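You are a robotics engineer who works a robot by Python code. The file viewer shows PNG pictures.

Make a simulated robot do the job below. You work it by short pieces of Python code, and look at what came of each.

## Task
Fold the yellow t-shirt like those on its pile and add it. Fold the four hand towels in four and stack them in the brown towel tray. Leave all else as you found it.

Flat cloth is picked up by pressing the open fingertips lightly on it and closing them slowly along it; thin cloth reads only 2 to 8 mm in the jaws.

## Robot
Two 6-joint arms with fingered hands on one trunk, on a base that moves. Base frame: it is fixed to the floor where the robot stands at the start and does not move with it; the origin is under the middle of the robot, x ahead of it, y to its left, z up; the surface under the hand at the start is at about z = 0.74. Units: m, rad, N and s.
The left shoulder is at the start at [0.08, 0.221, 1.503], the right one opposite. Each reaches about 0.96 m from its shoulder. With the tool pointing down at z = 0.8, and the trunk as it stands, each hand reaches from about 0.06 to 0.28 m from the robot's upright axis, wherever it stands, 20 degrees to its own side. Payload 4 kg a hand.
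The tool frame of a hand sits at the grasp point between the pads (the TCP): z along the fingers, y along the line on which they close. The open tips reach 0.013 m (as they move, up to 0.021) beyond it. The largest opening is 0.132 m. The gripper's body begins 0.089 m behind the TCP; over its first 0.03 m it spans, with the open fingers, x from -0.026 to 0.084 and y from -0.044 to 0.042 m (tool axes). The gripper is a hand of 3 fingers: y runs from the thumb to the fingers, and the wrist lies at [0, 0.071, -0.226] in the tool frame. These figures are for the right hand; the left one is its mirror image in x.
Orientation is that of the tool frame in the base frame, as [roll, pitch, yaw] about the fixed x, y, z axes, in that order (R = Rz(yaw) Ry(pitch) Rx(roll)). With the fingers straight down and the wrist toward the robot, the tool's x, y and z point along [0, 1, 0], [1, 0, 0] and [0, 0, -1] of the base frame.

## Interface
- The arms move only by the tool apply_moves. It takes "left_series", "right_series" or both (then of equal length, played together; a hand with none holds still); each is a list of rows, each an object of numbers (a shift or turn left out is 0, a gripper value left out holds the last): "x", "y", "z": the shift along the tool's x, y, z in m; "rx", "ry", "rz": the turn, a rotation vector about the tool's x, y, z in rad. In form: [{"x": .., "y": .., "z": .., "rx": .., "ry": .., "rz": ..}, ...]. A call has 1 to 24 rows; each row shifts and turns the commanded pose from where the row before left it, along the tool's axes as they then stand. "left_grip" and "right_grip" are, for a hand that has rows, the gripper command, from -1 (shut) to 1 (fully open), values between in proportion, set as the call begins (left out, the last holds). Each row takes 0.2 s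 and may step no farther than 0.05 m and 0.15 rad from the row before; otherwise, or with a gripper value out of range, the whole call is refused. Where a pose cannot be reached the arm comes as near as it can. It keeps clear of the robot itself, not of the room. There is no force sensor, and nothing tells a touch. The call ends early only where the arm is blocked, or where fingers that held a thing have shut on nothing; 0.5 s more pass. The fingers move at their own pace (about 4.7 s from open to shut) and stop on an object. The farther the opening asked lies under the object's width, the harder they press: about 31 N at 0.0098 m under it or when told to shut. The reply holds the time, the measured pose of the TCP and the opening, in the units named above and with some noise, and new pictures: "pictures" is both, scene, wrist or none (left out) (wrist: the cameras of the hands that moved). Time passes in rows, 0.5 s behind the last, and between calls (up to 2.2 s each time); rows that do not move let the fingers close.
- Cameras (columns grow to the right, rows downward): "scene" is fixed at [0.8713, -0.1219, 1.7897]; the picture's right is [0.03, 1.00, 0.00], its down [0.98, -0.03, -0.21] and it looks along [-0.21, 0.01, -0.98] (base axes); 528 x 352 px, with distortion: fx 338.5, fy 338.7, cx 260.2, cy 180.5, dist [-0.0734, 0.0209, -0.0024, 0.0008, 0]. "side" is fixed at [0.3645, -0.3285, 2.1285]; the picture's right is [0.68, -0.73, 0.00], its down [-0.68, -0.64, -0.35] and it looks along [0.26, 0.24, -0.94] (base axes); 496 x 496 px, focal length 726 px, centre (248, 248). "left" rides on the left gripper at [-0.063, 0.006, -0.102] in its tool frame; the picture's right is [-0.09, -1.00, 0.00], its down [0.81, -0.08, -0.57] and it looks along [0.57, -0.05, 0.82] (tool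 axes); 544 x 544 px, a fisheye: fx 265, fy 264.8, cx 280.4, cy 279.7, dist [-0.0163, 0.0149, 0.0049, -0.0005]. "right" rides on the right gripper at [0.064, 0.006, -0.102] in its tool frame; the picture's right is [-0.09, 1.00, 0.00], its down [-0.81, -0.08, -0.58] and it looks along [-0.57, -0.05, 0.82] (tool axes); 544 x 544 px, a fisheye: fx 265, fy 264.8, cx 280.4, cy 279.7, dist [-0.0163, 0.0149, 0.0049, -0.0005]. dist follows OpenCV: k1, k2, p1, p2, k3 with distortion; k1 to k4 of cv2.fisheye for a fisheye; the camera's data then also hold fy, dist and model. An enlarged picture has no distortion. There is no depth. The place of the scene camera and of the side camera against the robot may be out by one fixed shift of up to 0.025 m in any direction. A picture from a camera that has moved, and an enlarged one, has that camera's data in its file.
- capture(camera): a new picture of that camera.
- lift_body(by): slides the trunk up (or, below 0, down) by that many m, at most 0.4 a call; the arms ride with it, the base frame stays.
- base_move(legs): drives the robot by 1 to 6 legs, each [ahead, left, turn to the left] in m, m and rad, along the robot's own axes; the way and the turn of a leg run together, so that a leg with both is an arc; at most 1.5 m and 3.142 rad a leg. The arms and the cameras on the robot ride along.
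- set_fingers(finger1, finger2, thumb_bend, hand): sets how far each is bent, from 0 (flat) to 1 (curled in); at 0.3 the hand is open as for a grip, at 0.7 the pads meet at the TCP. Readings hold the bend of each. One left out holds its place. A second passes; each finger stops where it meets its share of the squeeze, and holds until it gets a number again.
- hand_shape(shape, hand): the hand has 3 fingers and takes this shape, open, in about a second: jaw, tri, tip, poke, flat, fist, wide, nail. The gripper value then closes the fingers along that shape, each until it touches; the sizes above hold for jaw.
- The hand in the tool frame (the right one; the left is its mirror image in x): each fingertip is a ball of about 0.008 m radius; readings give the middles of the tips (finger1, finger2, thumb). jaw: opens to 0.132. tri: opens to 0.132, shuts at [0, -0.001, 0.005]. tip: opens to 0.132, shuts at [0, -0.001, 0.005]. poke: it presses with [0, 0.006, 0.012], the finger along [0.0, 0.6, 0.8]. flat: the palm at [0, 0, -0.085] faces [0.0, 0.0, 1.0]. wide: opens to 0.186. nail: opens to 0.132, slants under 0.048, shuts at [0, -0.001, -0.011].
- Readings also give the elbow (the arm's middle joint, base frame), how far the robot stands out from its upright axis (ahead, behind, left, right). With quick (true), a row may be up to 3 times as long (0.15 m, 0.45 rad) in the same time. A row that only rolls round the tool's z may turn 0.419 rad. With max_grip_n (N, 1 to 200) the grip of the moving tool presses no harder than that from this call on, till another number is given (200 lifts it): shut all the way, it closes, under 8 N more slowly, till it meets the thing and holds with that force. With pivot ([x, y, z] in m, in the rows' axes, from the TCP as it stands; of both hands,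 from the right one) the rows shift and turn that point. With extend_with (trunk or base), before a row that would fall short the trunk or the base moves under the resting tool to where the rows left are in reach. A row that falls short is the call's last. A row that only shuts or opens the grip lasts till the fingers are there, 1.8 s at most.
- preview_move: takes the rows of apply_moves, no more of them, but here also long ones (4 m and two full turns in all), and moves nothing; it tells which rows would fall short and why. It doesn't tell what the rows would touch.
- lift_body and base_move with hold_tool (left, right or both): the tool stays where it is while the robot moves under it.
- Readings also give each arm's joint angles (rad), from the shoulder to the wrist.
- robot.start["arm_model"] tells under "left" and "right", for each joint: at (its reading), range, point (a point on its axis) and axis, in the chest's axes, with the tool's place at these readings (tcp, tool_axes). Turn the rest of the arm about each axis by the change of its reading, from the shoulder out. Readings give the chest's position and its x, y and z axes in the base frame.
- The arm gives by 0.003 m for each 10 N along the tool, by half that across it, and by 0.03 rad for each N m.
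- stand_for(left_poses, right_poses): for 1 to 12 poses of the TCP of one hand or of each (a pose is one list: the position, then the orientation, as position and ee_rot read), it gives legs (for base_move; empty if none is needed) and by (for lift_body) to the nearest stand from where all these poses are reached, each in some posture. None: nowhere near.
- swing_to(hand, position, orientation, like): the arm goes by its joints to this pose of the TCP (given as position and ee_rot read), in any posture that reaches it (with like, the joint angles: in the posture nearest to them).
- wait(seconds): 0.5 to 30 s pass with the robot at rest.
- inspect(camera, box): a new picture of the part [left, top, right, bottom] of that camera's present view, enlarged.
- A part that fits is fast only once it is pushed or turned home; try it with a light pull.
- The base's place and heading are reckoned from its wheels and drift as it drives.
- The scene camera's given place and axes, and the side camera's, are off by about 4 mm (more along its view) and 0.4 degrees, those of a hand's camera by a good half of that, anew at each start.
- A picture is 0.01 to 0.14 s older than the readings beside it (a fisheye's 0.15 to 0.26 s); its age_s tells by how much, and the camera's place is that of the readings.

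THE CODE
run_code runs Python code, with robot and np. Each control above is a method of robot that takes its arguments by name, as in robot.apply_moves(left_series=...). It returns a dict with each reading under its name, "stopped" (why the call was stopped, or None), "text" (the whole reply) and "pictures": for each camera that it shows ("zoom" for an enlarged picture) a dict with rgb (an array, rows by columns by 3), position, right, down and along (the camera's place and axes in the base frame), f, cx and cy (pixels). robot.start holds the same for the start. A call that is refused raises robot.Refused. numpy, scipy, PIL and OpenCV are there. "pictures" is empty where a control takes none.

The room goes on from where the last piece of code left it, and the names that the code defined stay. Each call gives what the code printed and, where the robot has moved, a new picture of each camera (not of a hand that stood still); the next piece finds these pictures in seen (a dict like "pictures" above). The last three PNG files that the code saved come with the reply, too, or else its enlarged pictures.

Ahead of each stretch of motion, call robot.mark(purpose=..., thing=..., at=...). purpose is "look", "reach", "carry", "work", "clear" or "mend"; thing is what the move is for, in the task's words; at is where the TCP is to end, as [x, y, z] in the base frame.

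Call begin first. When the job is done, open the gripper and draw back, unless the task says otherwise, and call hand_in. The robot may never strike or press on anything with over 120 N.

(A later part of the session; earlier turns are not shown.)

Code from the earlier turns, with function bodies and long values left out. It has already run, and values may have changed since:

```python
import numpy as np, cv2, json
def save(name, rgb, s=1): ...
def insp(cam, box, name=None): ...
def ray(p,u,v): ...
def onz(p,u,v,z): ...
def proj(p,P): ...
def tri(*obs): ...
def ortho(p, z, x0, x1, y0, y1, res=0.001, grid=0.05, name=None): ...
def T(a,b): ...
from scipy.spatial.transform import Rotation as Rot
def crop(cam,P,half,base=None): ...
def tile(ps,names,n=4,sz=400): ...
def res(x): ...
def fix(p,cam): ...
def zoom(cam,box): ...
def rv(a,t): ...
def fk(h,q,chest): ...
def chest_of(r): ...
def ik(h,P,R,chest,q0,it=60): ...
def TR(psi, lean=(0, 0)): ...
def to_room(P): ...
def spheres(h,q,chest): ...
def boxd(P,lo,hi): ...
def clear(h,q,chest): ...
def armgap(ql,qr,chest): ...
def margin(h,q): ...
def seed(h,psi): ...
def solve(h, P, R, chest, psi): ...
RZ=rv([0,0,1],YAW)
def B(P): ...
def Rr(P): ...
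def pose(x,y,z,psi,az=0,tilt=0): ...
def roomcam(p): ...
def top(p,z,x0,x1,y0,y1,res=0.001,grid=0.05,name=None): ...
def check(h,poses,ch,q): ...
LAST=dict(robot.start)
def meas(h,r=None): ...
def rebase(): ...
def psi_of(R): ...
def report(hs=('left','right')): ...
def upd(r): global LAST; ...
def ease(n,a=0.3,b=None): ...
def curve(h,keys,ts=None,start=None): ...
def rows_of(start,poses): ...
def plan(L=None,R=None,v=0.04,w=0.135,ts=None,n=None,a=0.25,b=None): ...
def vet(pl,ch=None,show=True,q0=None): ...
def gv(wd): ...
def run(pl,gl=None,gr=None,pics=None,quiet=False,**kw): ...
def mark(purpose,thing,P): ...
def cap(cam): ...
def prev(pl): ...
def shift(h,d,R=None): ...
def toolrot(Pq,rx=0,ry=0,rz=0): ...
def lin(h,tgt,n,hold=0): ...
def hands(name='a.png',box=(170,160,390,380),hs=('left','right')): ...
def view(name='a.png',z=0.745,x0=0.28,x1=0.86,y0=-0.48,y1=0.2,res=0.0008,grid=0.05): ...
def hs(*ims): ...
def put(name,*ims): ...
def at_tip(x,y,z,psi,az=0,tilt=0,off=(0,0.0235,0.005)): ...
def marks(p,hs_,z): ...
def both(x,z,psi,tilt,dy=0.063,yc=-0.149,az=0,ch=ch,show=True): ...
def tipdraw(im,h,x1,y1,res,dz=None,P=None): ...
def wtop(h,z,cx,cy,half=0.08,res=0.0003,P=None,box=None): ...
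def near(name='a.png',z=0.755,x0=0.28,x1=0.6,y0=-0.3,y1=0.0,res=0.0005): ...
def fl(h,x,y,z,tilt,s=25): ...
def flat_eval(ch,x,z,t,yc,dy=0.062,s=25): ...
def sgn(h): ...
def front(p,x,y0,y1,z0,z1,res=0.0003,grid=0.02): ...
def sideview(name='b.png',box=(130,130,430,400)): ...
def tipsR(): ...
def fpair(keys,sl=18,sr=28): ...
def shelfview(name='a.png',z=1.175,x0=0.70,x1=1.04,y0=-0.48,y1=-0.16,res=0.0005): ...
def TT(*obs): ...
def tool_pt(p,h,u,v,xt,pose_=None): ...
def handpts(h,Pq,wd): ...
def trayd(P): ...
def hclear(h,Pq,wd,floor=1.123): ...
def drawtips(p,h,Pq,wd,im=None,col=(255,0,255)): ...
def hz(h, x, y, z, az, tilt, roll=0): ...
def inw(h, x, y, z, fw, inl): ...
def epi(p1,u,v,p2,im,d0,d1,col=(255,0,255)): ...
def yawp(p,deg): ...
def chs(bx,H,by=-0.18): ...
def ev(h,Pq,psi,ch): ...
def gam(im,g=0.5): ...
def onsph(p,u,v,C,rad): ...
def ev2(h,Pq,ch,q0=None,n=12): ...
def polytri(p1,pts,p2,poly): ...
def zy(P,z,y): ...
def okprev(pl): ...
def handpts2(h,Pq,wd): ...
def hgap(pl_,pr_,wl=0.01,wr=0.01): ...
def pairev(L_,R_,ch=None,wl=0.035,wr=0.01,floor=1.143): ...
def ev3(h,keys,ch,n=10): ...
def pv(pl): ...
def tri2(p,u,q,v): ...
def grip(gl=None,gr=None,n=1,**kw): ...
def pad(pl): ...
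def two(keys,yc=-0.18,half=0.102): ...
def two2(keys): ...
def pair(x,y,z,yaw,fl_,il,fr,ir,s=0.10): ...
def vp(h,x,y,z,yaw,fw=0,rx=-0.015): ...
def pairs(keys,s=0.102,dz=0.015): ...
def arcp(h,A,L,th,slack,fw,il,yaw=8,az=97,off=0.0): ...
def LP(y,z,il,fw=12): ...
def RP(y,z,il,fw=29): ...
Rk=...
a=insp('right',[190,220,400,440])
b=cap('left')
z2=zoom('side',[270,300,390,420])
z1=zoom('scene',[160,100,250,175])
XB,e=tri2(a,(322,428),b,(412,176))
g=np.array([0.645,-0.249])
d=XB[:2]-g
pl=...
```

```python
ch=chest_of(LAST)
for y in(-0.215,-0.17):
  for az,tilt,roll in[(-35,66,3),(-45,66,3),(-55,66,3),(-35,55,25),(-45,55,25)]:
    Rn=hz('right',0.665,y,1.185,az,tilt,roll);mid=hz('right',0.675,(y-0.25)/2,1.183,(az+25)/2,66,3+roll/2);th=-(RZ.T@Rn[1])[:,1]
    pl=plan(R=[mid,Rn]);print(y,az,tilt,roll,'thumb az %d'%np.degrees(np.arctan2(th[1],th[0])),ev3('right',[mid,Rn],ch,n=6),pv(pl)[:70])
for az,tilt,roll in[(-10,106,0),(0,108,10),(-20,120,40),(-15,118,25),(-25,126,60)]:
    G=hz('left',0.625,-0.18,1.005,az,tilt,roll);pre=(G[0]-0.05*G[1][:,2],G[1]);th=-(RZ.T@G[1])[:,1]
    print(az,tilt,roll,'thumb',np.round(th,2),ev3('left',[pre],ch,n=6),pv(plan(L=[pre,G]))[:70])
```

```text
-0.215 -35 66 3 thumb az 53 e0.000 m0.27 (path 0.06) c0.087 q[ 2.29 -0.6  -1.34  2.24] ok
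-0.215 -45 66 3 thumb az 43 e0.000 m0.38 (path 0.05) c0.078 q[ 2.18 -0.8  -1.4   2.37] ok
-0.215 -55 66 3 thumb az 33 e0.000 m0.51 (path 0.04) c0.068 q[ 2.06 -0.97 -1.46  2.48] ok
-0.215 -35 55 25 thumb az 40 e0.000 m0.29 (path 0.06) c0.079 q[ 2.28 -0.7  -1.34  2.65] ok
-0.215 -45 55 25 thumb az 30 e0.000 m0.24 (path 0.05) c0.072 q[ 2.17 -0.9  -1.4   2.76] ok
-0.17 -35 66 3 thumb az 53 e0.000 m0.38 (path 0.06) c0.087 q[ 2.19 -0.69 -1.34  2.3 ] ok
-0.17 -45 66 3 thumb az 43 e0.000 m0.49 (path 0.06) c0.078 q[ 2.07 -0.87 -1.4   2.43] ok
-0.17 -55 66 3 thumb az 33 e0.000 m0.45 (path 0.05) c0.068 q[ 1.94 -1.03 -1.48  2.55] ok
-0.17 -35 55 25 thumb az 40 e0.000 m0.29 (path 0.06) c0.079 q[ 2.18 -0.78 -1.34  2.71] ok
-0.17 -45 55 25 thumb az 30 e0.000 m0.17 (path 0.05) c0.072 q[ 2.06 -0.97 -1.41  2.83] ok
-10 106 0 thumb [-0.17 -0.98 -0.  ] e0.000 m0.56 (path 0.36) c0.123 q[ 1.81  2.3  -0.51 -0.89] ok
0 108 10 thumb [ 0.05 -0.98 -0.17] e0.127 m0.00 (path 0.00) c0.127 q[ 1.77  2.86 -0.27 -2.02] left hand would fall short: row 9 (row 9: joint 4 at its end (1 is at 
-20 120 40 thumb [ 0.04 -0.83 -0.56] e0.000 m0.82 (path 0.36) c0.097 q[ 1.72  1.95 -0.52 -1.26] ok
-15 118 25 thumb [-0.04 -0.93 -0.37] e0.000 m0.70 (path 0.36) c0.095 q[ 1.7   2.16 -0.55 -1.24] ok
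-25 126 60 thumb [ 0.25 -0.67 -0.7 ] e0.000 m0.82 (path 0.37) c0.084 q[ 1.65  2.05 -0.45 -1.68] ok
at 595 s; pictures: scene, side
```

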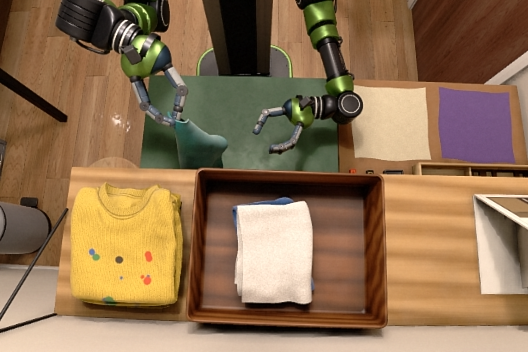

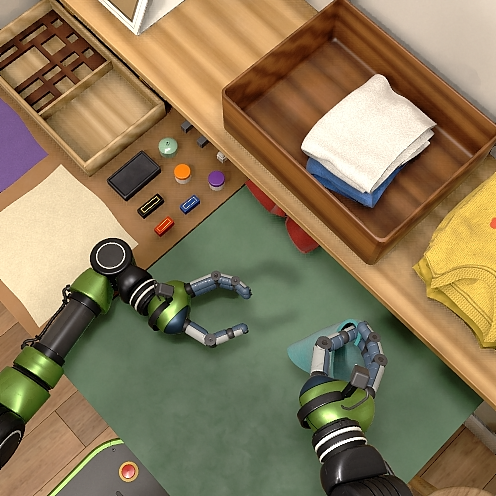

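```python
Rk=[hz('right',0.672,-0.235,1.183,-15,66,3),hz('right',0.66,-0.22,1.187,-53,66,3)]
Lk=[hz('left',0.555,-0.10,0.965,-32,100,0),hz('left',0.57,-0.17,0.99,-14,106,0)]
pl=plan(L=Lk,R=Rk,ts=[1,2],a=0.5,w=0.15);vet(pl);print(pv(pl));assert okprev(pl)
mark('reach','teal hand towel corner',Lk[-1][0])
r=run(pl)
```

```text
left N 18 maxerr 0.000@3 margin 0.19@0 clear 0.115 table @9 q [-0.5  -0.38  1.82  2.17 -0.61 -0.76]
right N 18 maxerr 0.000@1 margin 0.05@5 clear 0.075 trayF @17 q [-0.75  0.35  2.11 -0.94 -1.46  2.45]
armgap 0.043@17
ok
Traceback (most recent call last):
  File "code298", line 5, in <module>
    r=run(pl)
  File "code12", line 71, in run
    if not quiet:report(list(pl))
                 ~~~~~~^^^^^^^^^^
  File "code12", line 12, in report
    P,R=meas(h);Pc,Rc=CMD[h]
        ~~~~^^^
  File "code12", line 4, in meas
    r=r or LAST; return np.array(r[h+'_position'],float),Rm(r[h+'_ee_rot'])
                                                         ~~^^^^^^^^^^^^^^^^
TypeError: 'numpy.ndarray' object is not callable
at 600 s; pictures: scene, right, left, side
```

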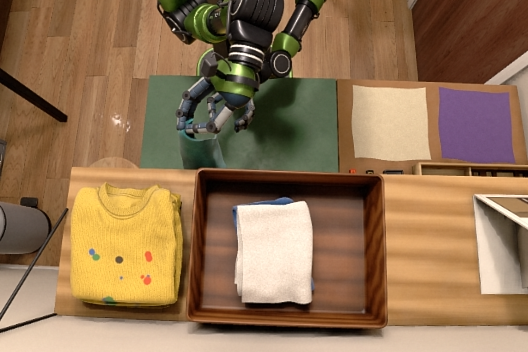

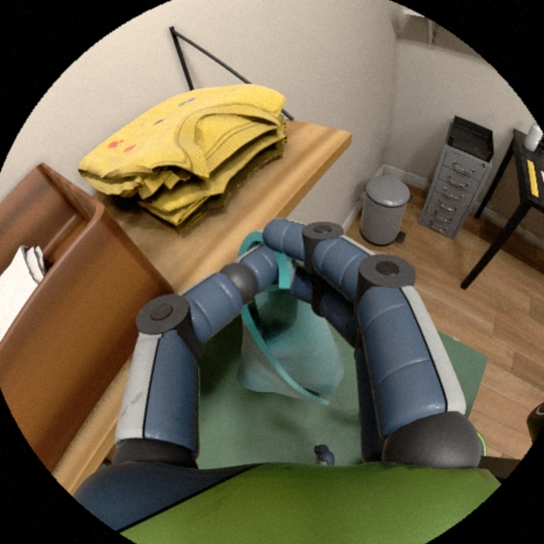

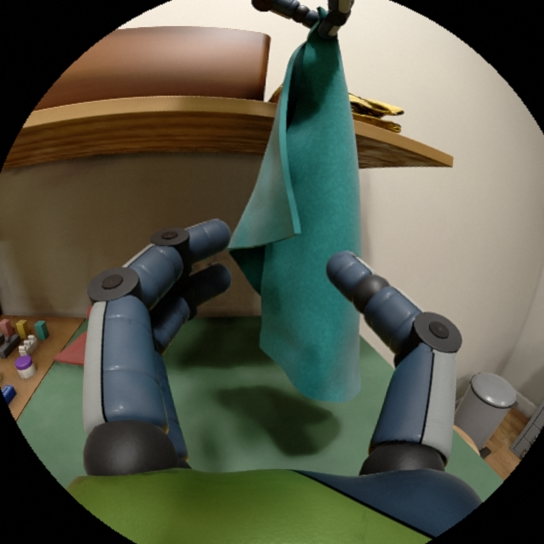

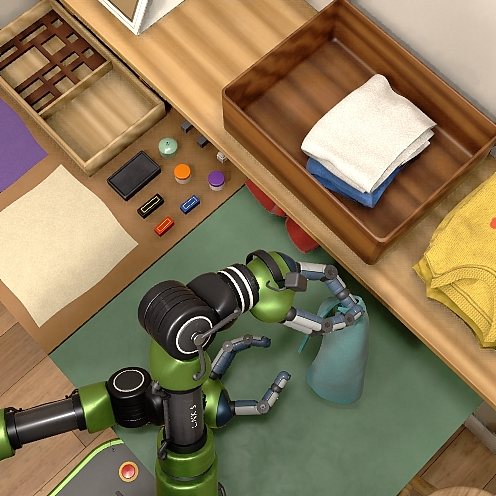

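```python
def Rm(rpy): return Rot.from_euler('xyz',np.array(rpy,float)).as_matrix()
report()
a=insp('right',[210,270,400,470]);b=insp('left',[190,110,390,310])
put('a.png',gam(a['rgb'],0.6),gam(b['rgb'],0.7))
```

```text
left [ 0.571  -0.1704  0.9896] psi 76 err mm [ 1.  -0.4 -0.4] rot [ 0.001 -0.004  0.005] w 0.0438 [0.56, 0.56, 0.57] tipz [1.0028 0.9798 0.9901]
right [ 0.6596 -0.2181  1.1894] psi -144 err mm [-0.4  1.9  2.4] rot [-0.001  0.003  0.003] w 0.0 [0.72, 0.72, 0.7] tipz [1.1982 1.1755 1.1879]
t 599.8 chest [0.0978, -0.1792, 1.3733] stopped None
at 603 s; pictures: a.png
```

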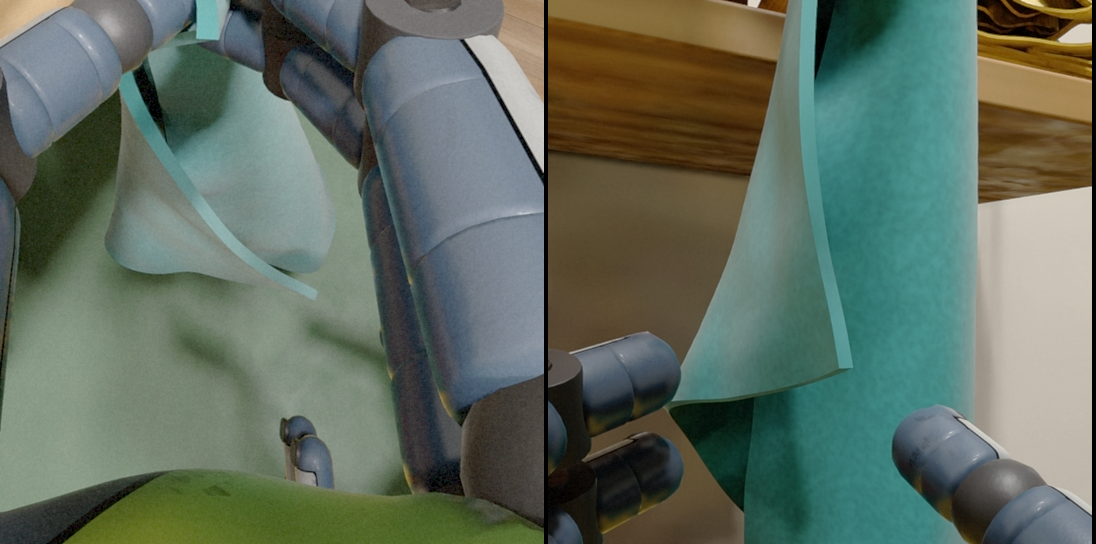

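```python
XB,e=tri2(a,(315,296),b,(298,368));print(np.round(XB,4),e)
print(polytri(b,[(285,310),(273,240)],a,[(315,296),(270,272),(225,238),(190,195),(150,135)]))
print(polytri(b,[(265,381),(230,392),(190,400)],a,[(315,297),(270,289),(235,282),(200,273),(150,273)]))
a=insp('right',[210,270,400,470]);b=insp('left',[190,110,390,310])
put('a.png',gam(a['rgb'],0.6),gam(b['rgb'],0.7))
```

```text
[ 0.6074 -0.195   0.9996] 0.00011210980482446413
(285, 310) [ 0.6164 -0.1928  1.014 ] 0.0 [296. 286.]
(273, 240) [ 0.6254 -0.1903  1.032 ] 0.0 [276. 275.]
[[ 0.6164 -0.1928  1.014 ]
 [ 0.6254 -0.1903  1.032 ]]
(265, 381) [ 0.6185 -0.1899  0.9937] 0.0001 [289. 292.]
(230, 392) [ 0.6337 -0.1838  0.987 ] 0.0001 [255. 286.]
(190, 400) [ 0.6565 -0.1756  0.979 ] 0.0 [210. 276.]
[[ 0.6185 -0.1899  0.9937]
 [ 0.6337 -0.1838  0.987 ]
 [ 0.6565 -0.1756  0.979 ]]
at 603 s; pictures: a.png
```

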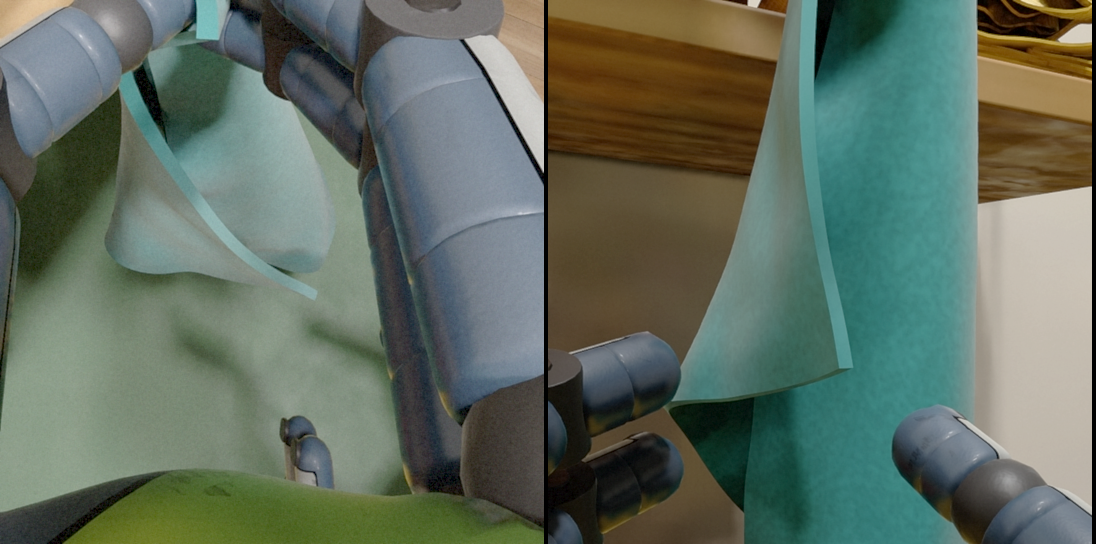

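```python
G=hz('left',0.6225,-0.188,1.006,-9,108,0)
pl=plan(L=[G],n=4);vet(pl);assert okprev(pl)
mark('reach','teal hand towel corner',G[0])
r=run(pl,gl=0.034)
a=insp('right',[210,270,400,470]);b=insp('left',[190,160,390,360])
put('a.png',gam(a['rgb'],0.6),gam(b['rgb'],0.7))
```

```text
left N 4 maxerr 0.000@3 margin 0.60@3 clear 0.122 table @0 q [-0.55 -0.24  1.74  2.27 -0.49 -0.87]
armgap 0.046@0
left [ 0.6237 -0.1888  1.0055] psi 81 err mm [ 1.2 -0.8 -0.5] rot [-0.002 -0.003  0.002] w 0.0333 [0.6, 0.6, 0.6] tipz [1.0176 0.9961 1.0064]
t 604.0 chest [0.0982, -0.1794, 1.3733] stopped None
at 605 s; pictures: scene, left, side, a.png
```

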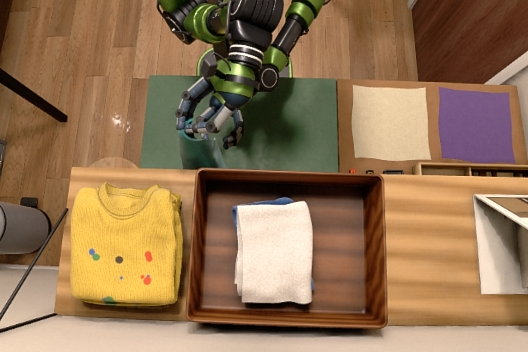

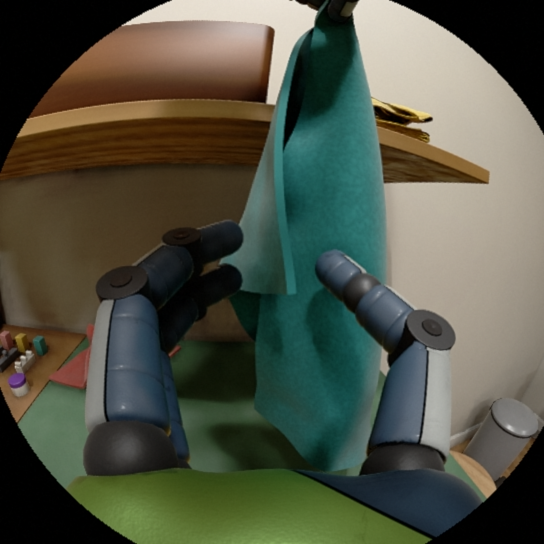

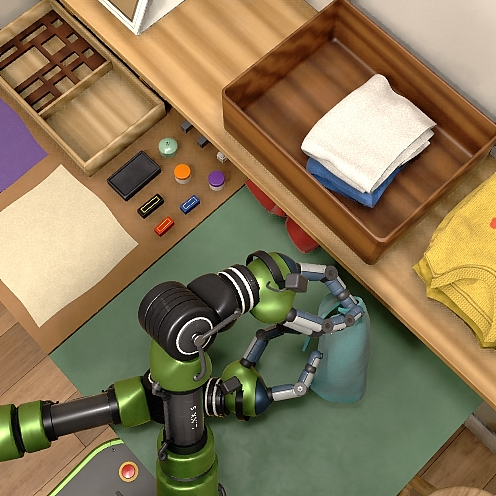

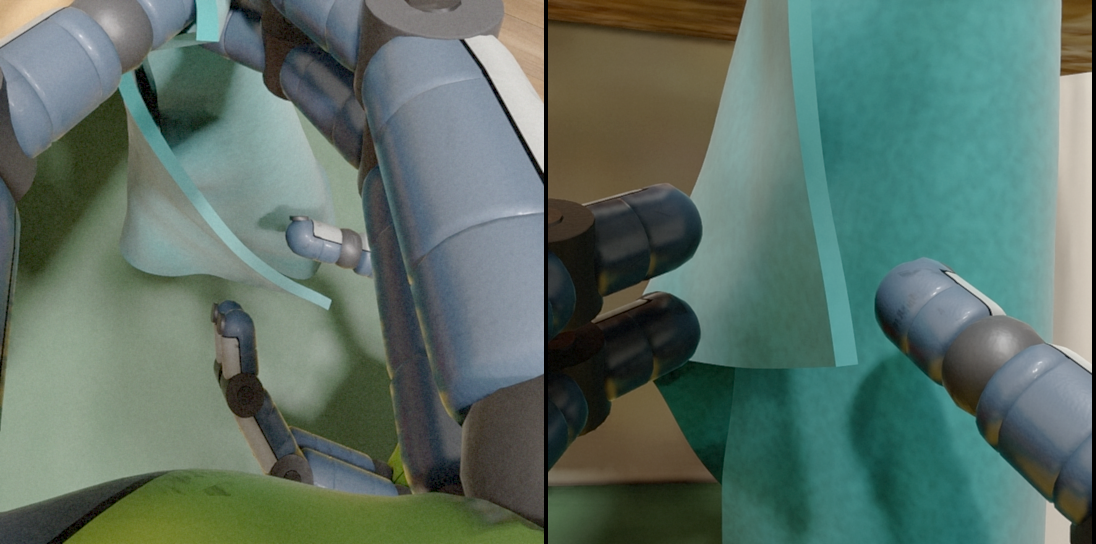

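```python
r=grip(gl=0.0)
Rk=[hz('right',0.672,-0.245,1.175,-15,66,10),inw('right',0.655,-0.281,1.10,63,30)]
Lk=[hz('left',0.628,-0.145,1.025,-22,97,-6),inw('left',0.655,-0.079,1.10,63,30)]
pl=plan(L=Lk,R=Rk,ts=[1,2],a=0.4,w=0.145);Q=vet(pl);print(pv(pl))
print([hgap(a_,b_,0.01,0.01) for a_,b_ in zip(pl['left'],pl['right'])])
print([round(float(np.linalg.norm(a_[0]-b_[0])),3) for a_,b_ in zip(pl['left'],pl['right'])])
b=insp('left',[190,160,390,360]);put('a.png',gam(b['rgb'],0.7))
```

```text
left [ 0.6236 -0.1889  1.0055] psi 81 err mm [ 1.1 -0.9 -0.5] rot [-0.002 -0.003  0.002] w 0.0 [0.71, 0.72, 0.7] tipz [1.0186 0.9947 1.006 ]
t 609.8 chest [0.0981, -0.1794, 1.3733] stopped None
left N 19 maxerr 0.000@17 margin 0.38@17 clear 0.079 shelf @18 q [ 0.08  0.02  2.18  1.33 -1.52  1.11]
right N 19 maxerr 0.000@1 margin 0.08@10 clear 0.075 trayF @0 q [ 0.25 -0.02  2.24  1.38 -1.57  1.1 ]
armgap 0.064@0
ok
[0.149, 0.15, 0.149, 0.143, 0.137, 0.13, 0.124, 0.121, 0.126, 0.136, 0.139, 0.13, 0.12, 0.119, 0.124, 0.133, 0.141, 0.146, 0.148]
[0.188, 0.188, 0.189, 0.189, 0.189, 0.189, 0.188, 0.187, 0.186, 0.185, 0.182, 0.178, 0.177, 0.179, 0.185, 0.191, 0.197, 0.201, 0.202]
at 611 s; pictures: scene, left, side, a.png
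```

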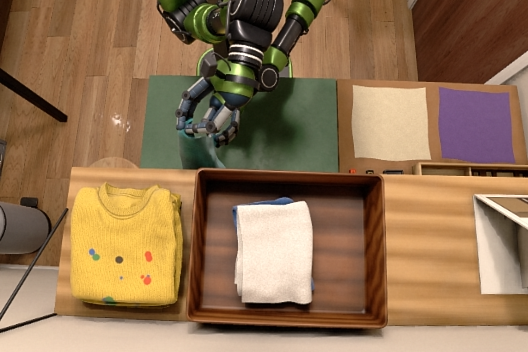

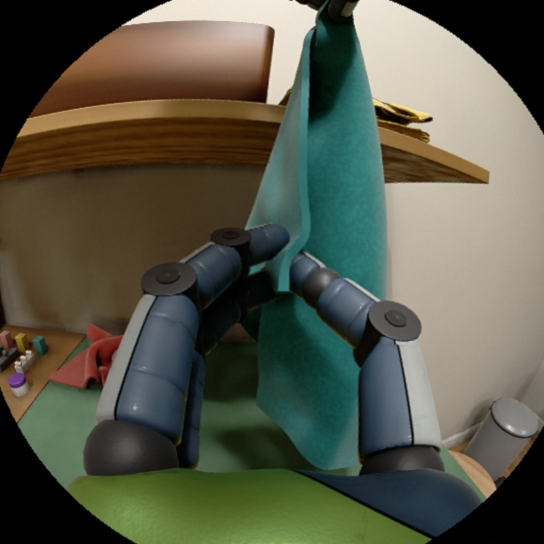

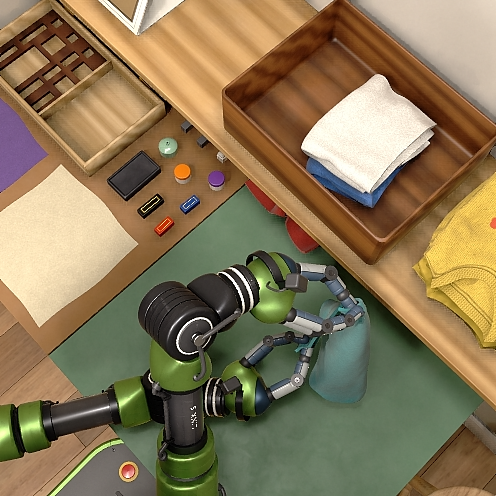

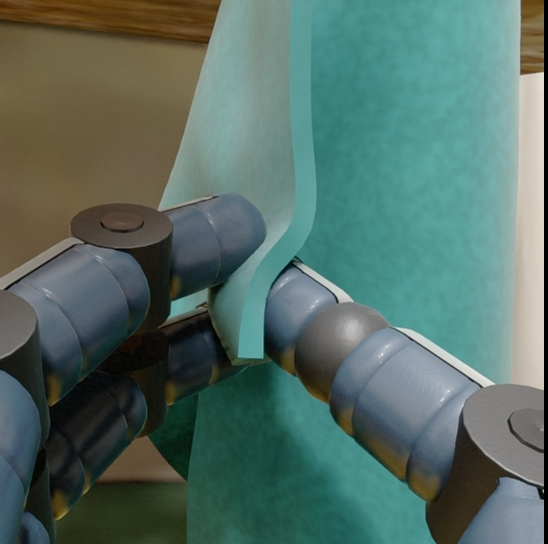

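```python
mark('work','teal hand towel',Lk[-1][0])
r=run(pl)
a=cap('right');b=cap('left')
put('b.png',top(a,0.785,0.56,0.76,-0.36,0.0,0.0007,0.05),top(b,0.785,0.56,0.76,-0.36,0.0,0.0007,0.05))
```

```text
left [ 0.6558 -0.0801  1.0998] psi 63 err mm [ 0.8 -1.1 -0.2] rot [ 0.002 -0.004  0.003] w 0.0 [0.71, 0.72, 0.7] tipz [1.1071 1.0871 1.0987]
right [ 0.6545 -0.2798  1.1025] psi -63 err mm [-0.5  1.2  2.5] rot [-0. -0.  0.] w 0.0 [0.72, 0.72, 0.71] tipz [1.1109 1.0882 1.1026]
t 615.6 chest [0.0983, -0.1802, 1.3733] stopped None
at 616 s; pictures: scene, right, left, side, b.png
```

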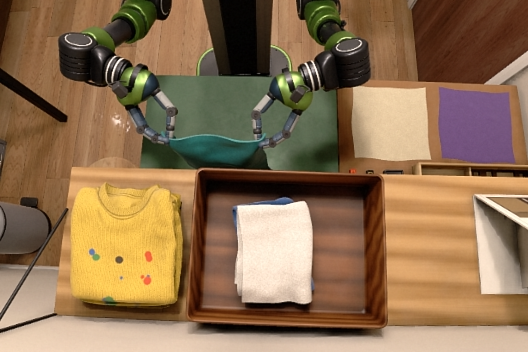

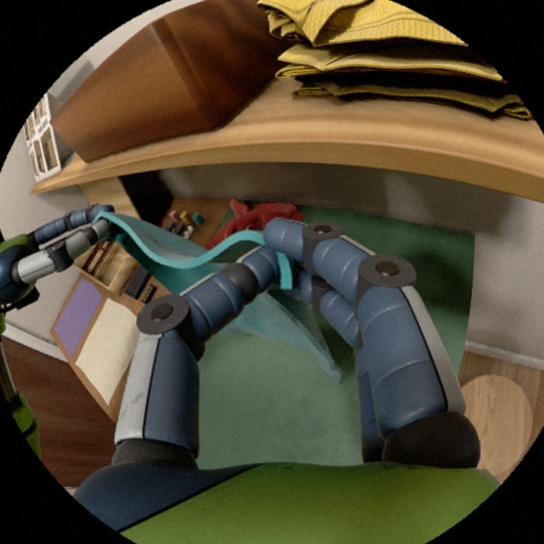

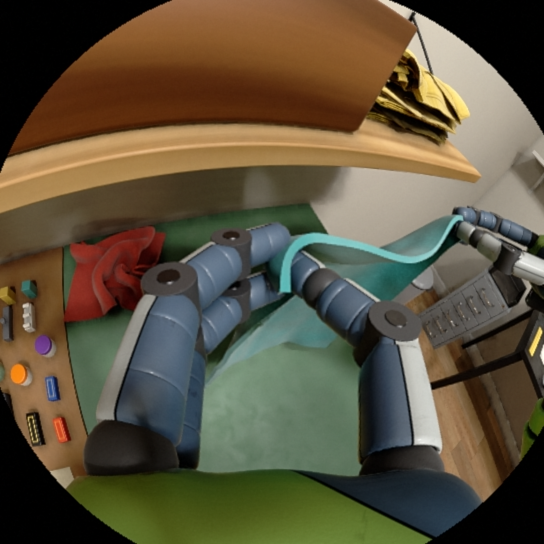

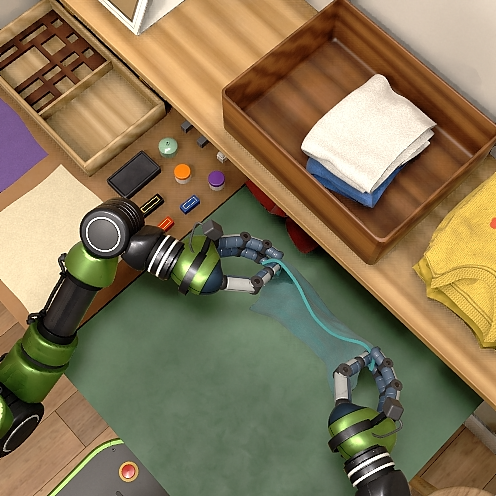

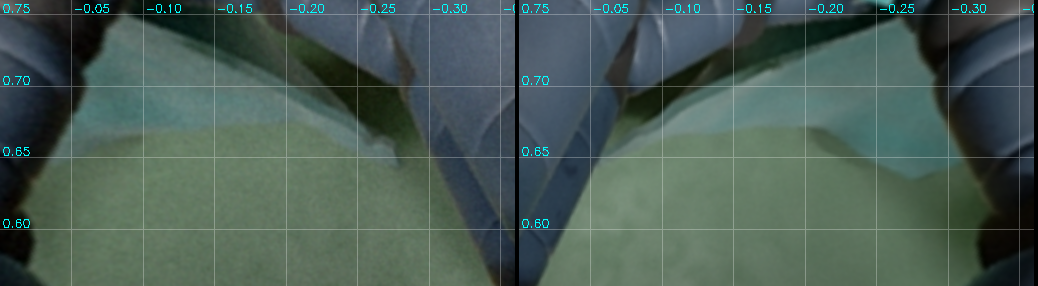

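```python
ks=[(0.652,1.060,61,30),(0.612,1.040,56,30),(0.555,0.975,43,30),(0.488,0.90,20,33),(0.468,0.868,10,35)]
pl=plan(**two(ks,half=0.1065),v=0.022,a=0.2);Q=vet(pl);assert okprev(pl)
mark('work','teal hand towel',pl['left'][-1][0])
r=run(pl)
zs,zc=near('a.png',0.747,0.42,0.72,-0.35,-0.01,0.0007)
```

```text
left N 24 maxerr 0.000@2 margin 0.23@23 clear 0.079 shelf @0 q [ 0.18 -0.27  1.98  1.33 -1.78  1.47]
right N 24 maxerr 0.000@2 margin 0.14@23 clear 0.079 shelf @1 q [ 0.37 -0.32  2.01  1.34 -1.87  1.44]
armgap 0.183@0
left [ 0.4695 -0.0754  0.8674] psi 83 err mm [ 1.5 -1.9 -0.6] rot [ 0.    -0.     0.004] w 0.0 [0.71, 0.73, 0.7] tipz [0.8623 0.8614 0.8672]
right [ 0.4676 -0.285   0.8703] psi -83 err mm [-0.4  1.5  2.3] rot [ 0.001 -0.003  0.   ] w 0.0 [0.72, 0.72, 0.71] tipz [0.8665 0.8627 0.8702]
t 621.1 chest [0.0972, -0.1801, 1.3733] stopped None
at 621 s; pictures: scene, right, left, side, a.png
```

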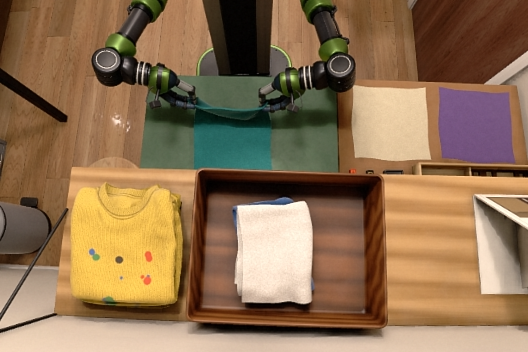

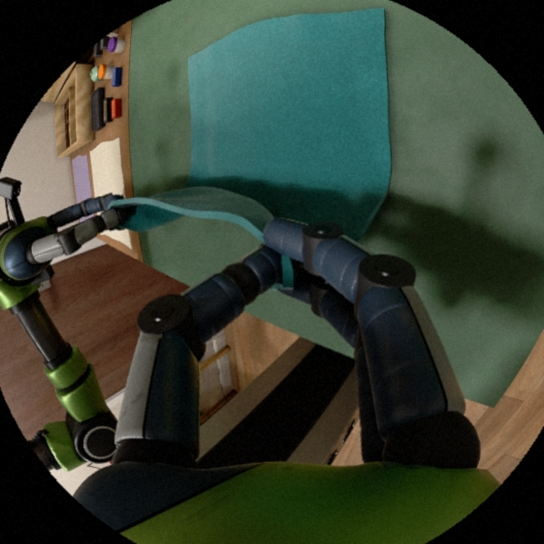

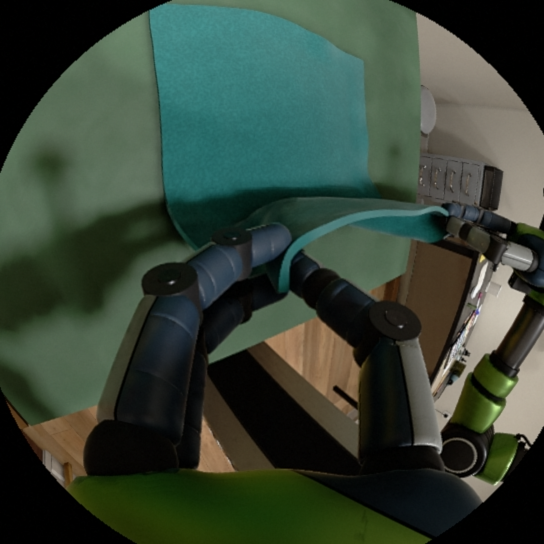

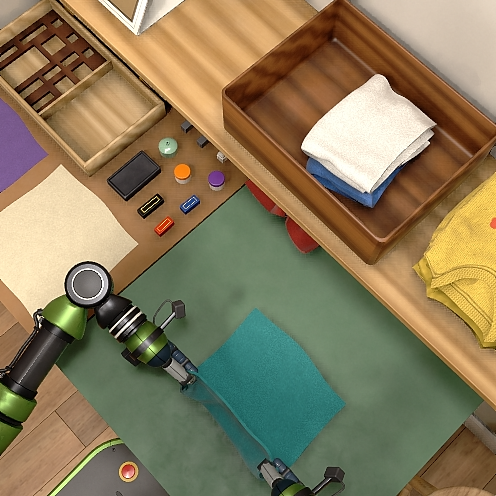

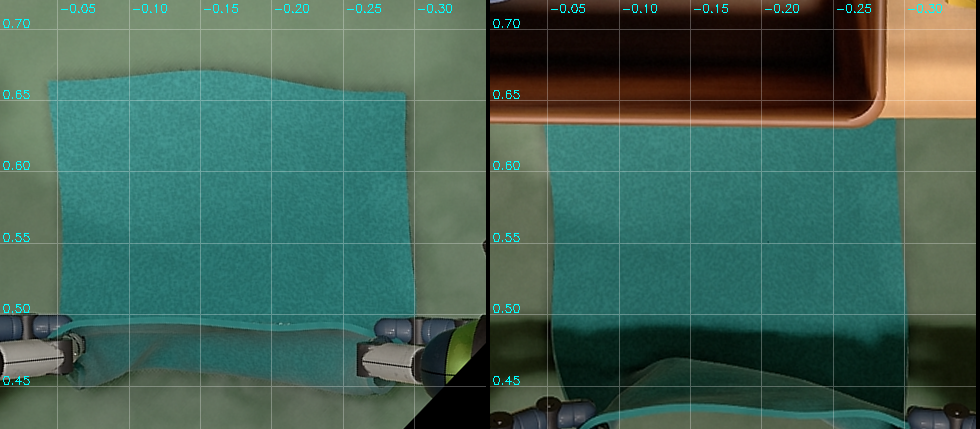

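```python
ks=[(0.505,-0.178,0.828,10,37,-1,0.107),(0.56,-0.174,0.797,10,39,-2,0.1075),(0.602,-0.171,0.785,8,40,-2,0.108),(0.636,-0.169,0.777,6,40,-2,0.108)]
pl=plan(**two2(ks),v=0.022,a=0.25,b=0.35);Q=vet(pl);assert okprev(pl)
mark('work','teal hand towel',pl['left'][-1][0])
r=run(pl)
zs,zc=near('a.png',0.751,0.44,0.72,-0.35,-0.01,0.0007)
put('b.png',gam(wtop('left',0.748,0.645,-0.06,0.06,0.00025),0.6),gam(wtop('right',0.748,0.635,-0.28,0.06,0.00025),0.6))
```

```text
left N 14 maxerr 0.000@12 margin 0.23@0 clear 0.038 table @13 q [ 0.14  0.31  1.    1.35 -1.72  1.17]
right N 14 maxerr 0.000@12 margin 0.14@0 clear 0.038 table @13 q [ 0.25  0.17  1.19  1.37 -1.68  1.23]
armgap 0.205@0
left [ 0.6408 -0.0628  0.7768] psi 83 err mm [ 1.1 -1.8 -0.2] rot [ 0.    -0.002  0.003] w 0.0 [0.71, 0.73, 0.7] tipz [0.7709 0.7718 0.7773]
right [ 0.6319 -0.2753  0.7793] psi -87 err mm [-0.3  1.7  2.3] rot [-0.001 -0.004  0.005] w 0.0 [0.72, 0.72, 0.71] tipz [0.7748 0.7725 0.7791]
t 624.5 chest [0.0991, -0.1802, 1.3733] stopped None
at 624 s; pictures: scene, right, left, side, a.png, b.png
```

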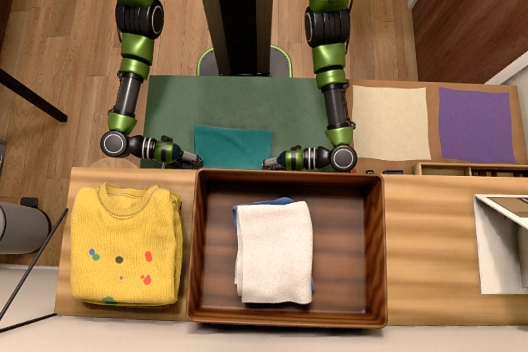

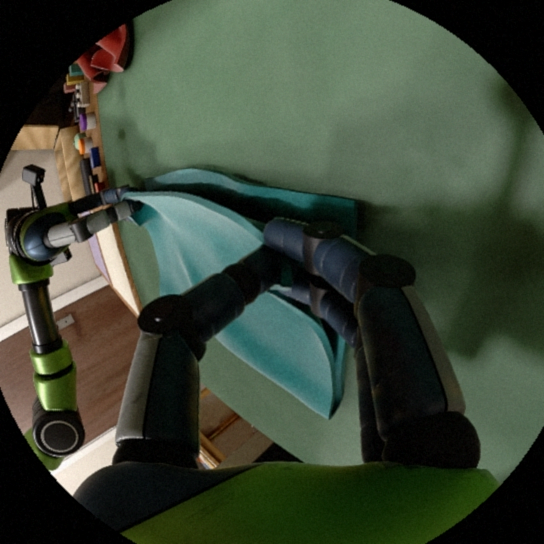

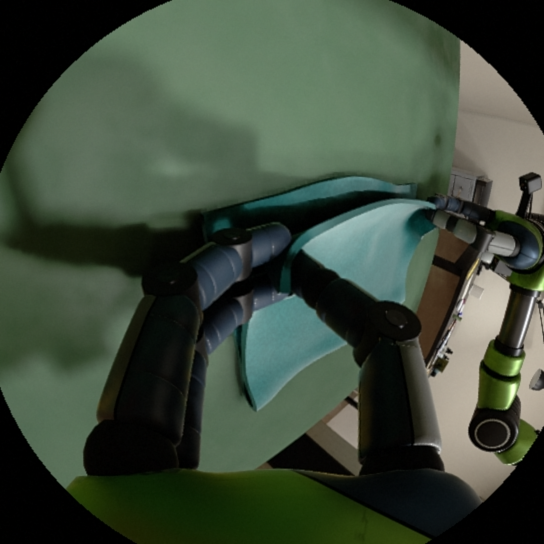

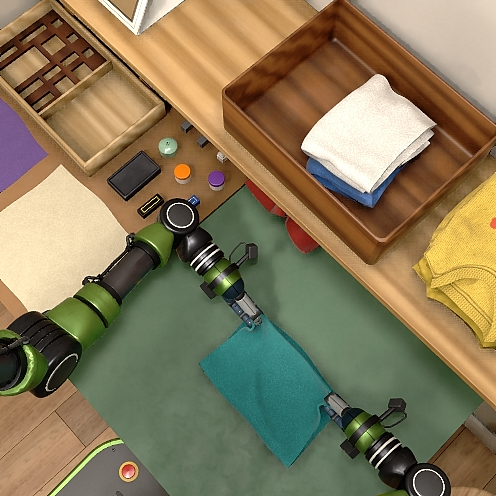

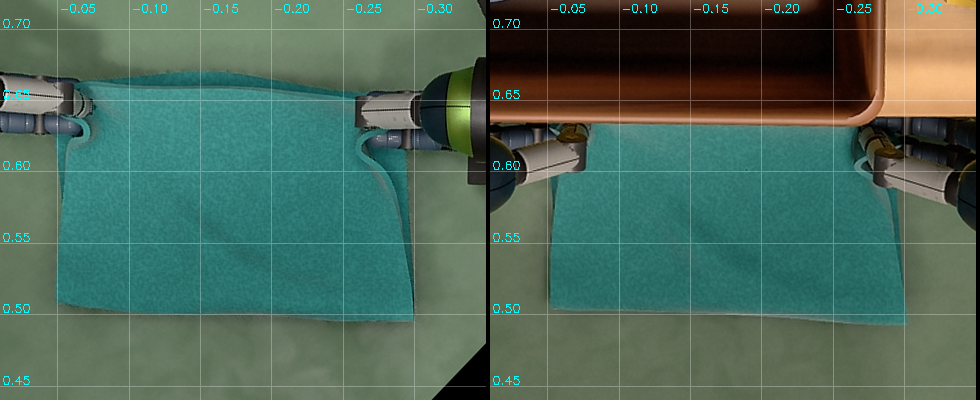

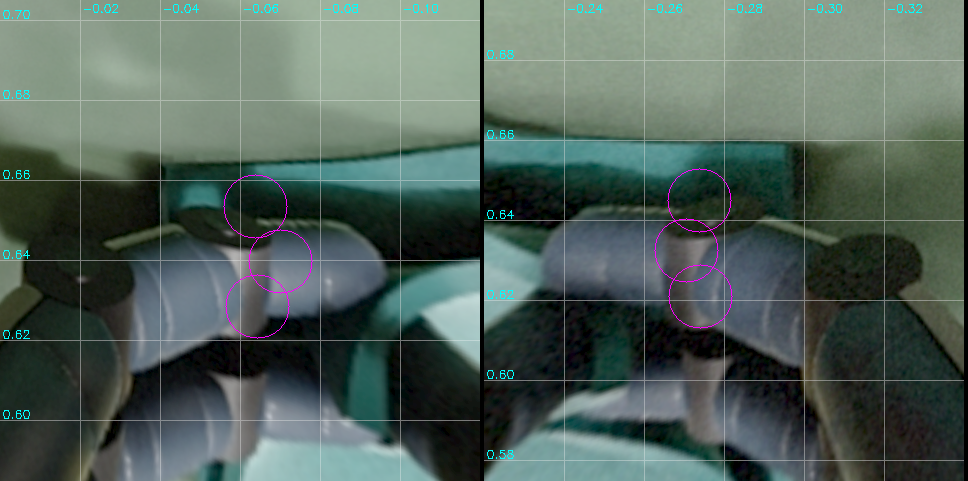

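```python
ks=[(0.636,-0.169,0.775,6,40,-2,0.109),(0.636,-0.169,0.775,6,40,-2,0.112),(0.634,-0.169,0.779,6,40,-2,0.137),(0.625,-0.169,0.805,6,36,-2,0.155)]
k=two2(ks)
pl={'left':[k['L'][0]]*2+[k['L'][1]]*2+curve('left',k['L'][2:],start=k['L'][1])(ease(5,0.3)),'right':[k['R'][0]]*2+[k['R'][1]]*2+curve('right',k['R'][2:],start=k['R'][1])(ease(5,0.3))}
assert okprev(pl)
mark('clear','teal hand towel',pl['left'][-1][0])
r=run(pl,gl=0.03,gr=0.03)
zs,zc=near('a.png',0.751,0.44,0.72,-0.35,-0.01,0.0007)
```

```text
left [ 0.632 -0.016  0.804] psi 84 err mm [ 1.6 -1.9 -1. ] rot [-0.002  0.001  0.005] w 0.0309 [0.61, 0.61, 0.61] tipz [0.7875 0.7844 0.8145]
right [ 0.6194 -0.322   0.8068] psi -88 err mm [-0.2  1.9  1.8] rot [0.    0.003 0.003] w 0.0315 [0.61, 0.61, 0.61] tipz [0.79   0.7883 0.8177]
t 626.7 chest [0.0992, -0.1802, 1.3733] stopped None
at 627 s; pictures: scene, right, left, side, a.png
```

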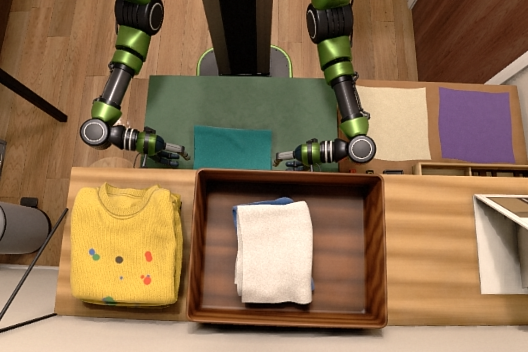

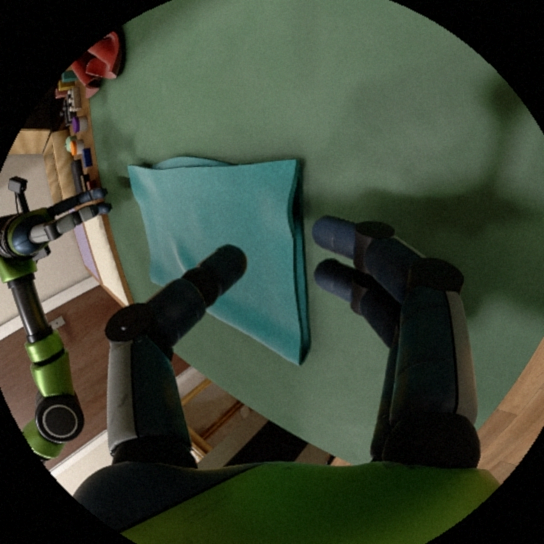

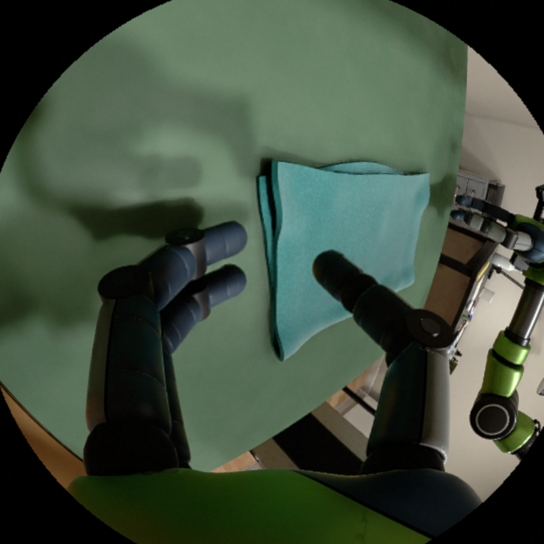

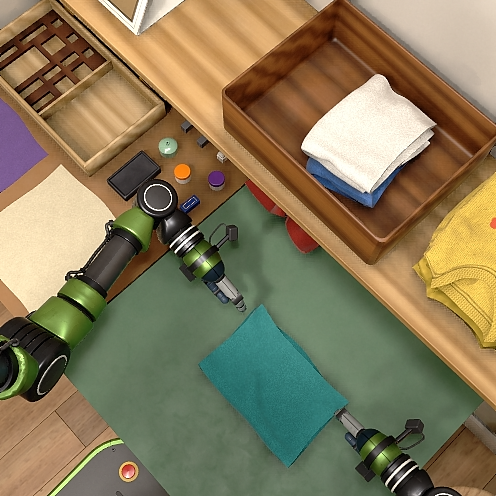

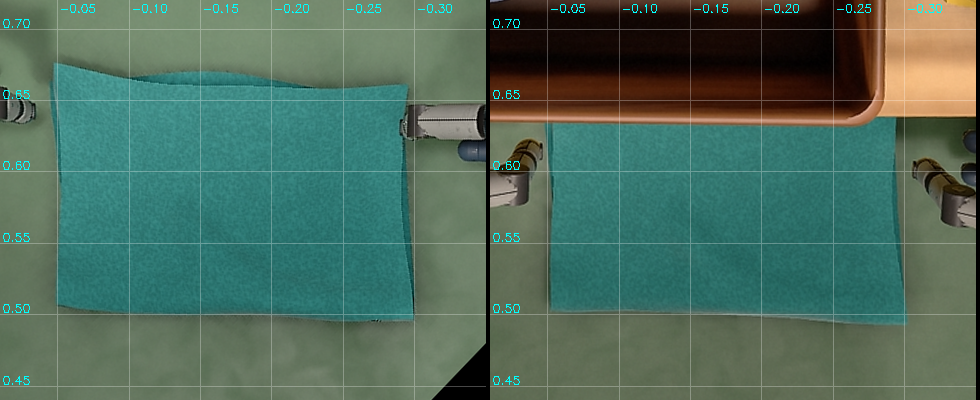

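```python
G=vp('right',0.5225,-0.175,0.7585,-2,1.0)
Rk=[yawp(inw('right',0.57,-0.26,0.82,4,20),-2),vp('right',0.5245,-0.180,0.793,-2,1.0),G]
pl=plan(R=Rk,v=0.035,a=0.25,b=0.45);vet(pl);assert okprev(pl)
mark('reach','teal hand towel',G[0])
r=run(pl,gr=0.056)
a=insp('right',[150,120,410,380]);put('a.png',gam(a['rgb'],0.6))
```

```text
right N 11 maxerr 0.000@0 margin 0.24@0 clear 0.050 table @10 q [-0.38 -0.07  1.72  0.61 -1.33  1.98]
armgap 0.141@10
right [ 0.522  -0.1728  0.7617] psi -92 err mm [-0.5  2.2  3.2] rot [-0.001 -0.004  0.003] w 0.0557 [0.53, 0.54, 0.53] tipz [0.757  0.7567 0.7572]
t 629.4 chest [0.0985, -0.1794, 1.3734] stopped None
at 629 s; pictures: scene, right, side, a.png
```

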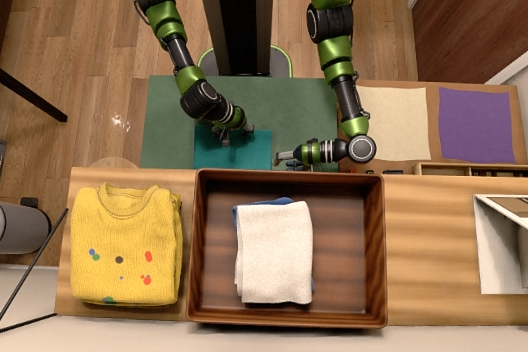

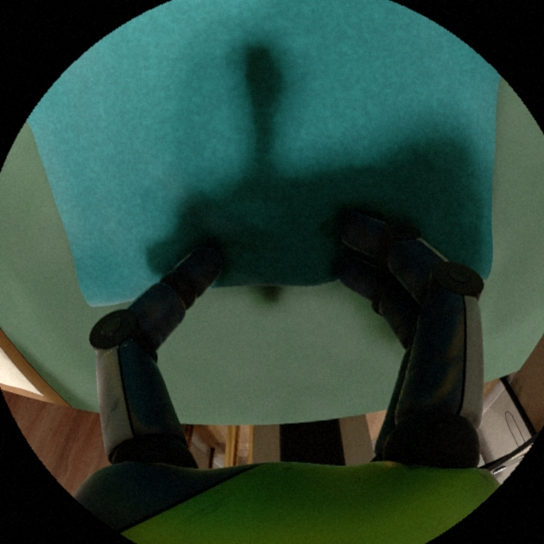

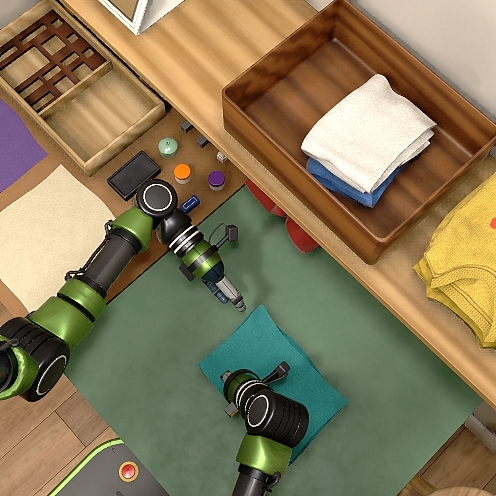

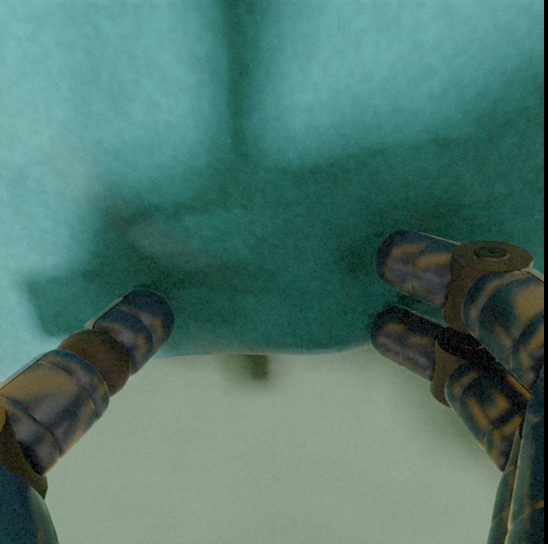

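```python
G=vp('right',0.5225,-0.175,0.7575,-2,1.0)
mark('work','teal hand towel',G[0])
r=run({'right':[G,G]},gr=0.0)
a=insp('right',[150,120,410,380]);b=insp('left',[220,130,460,370]);put('a.png',gam(a['rgb'],0.6),gam(b['rgb'],0.7))
```

```text
right [ 0.5216 -0.1734  0.7606] psi -92 err mm [-0.9  1.6  3.1] rot [-0.001 -0.004  0.005] w 0.0062 [0.71, 0.7, 0.66] tipz [0.7557 0.7561 0.7577]
t 633.0 chest [0.0984, -0.1795, 1.3733] stopped None
at 633 s; pictures: scene, right, side, a.png
```

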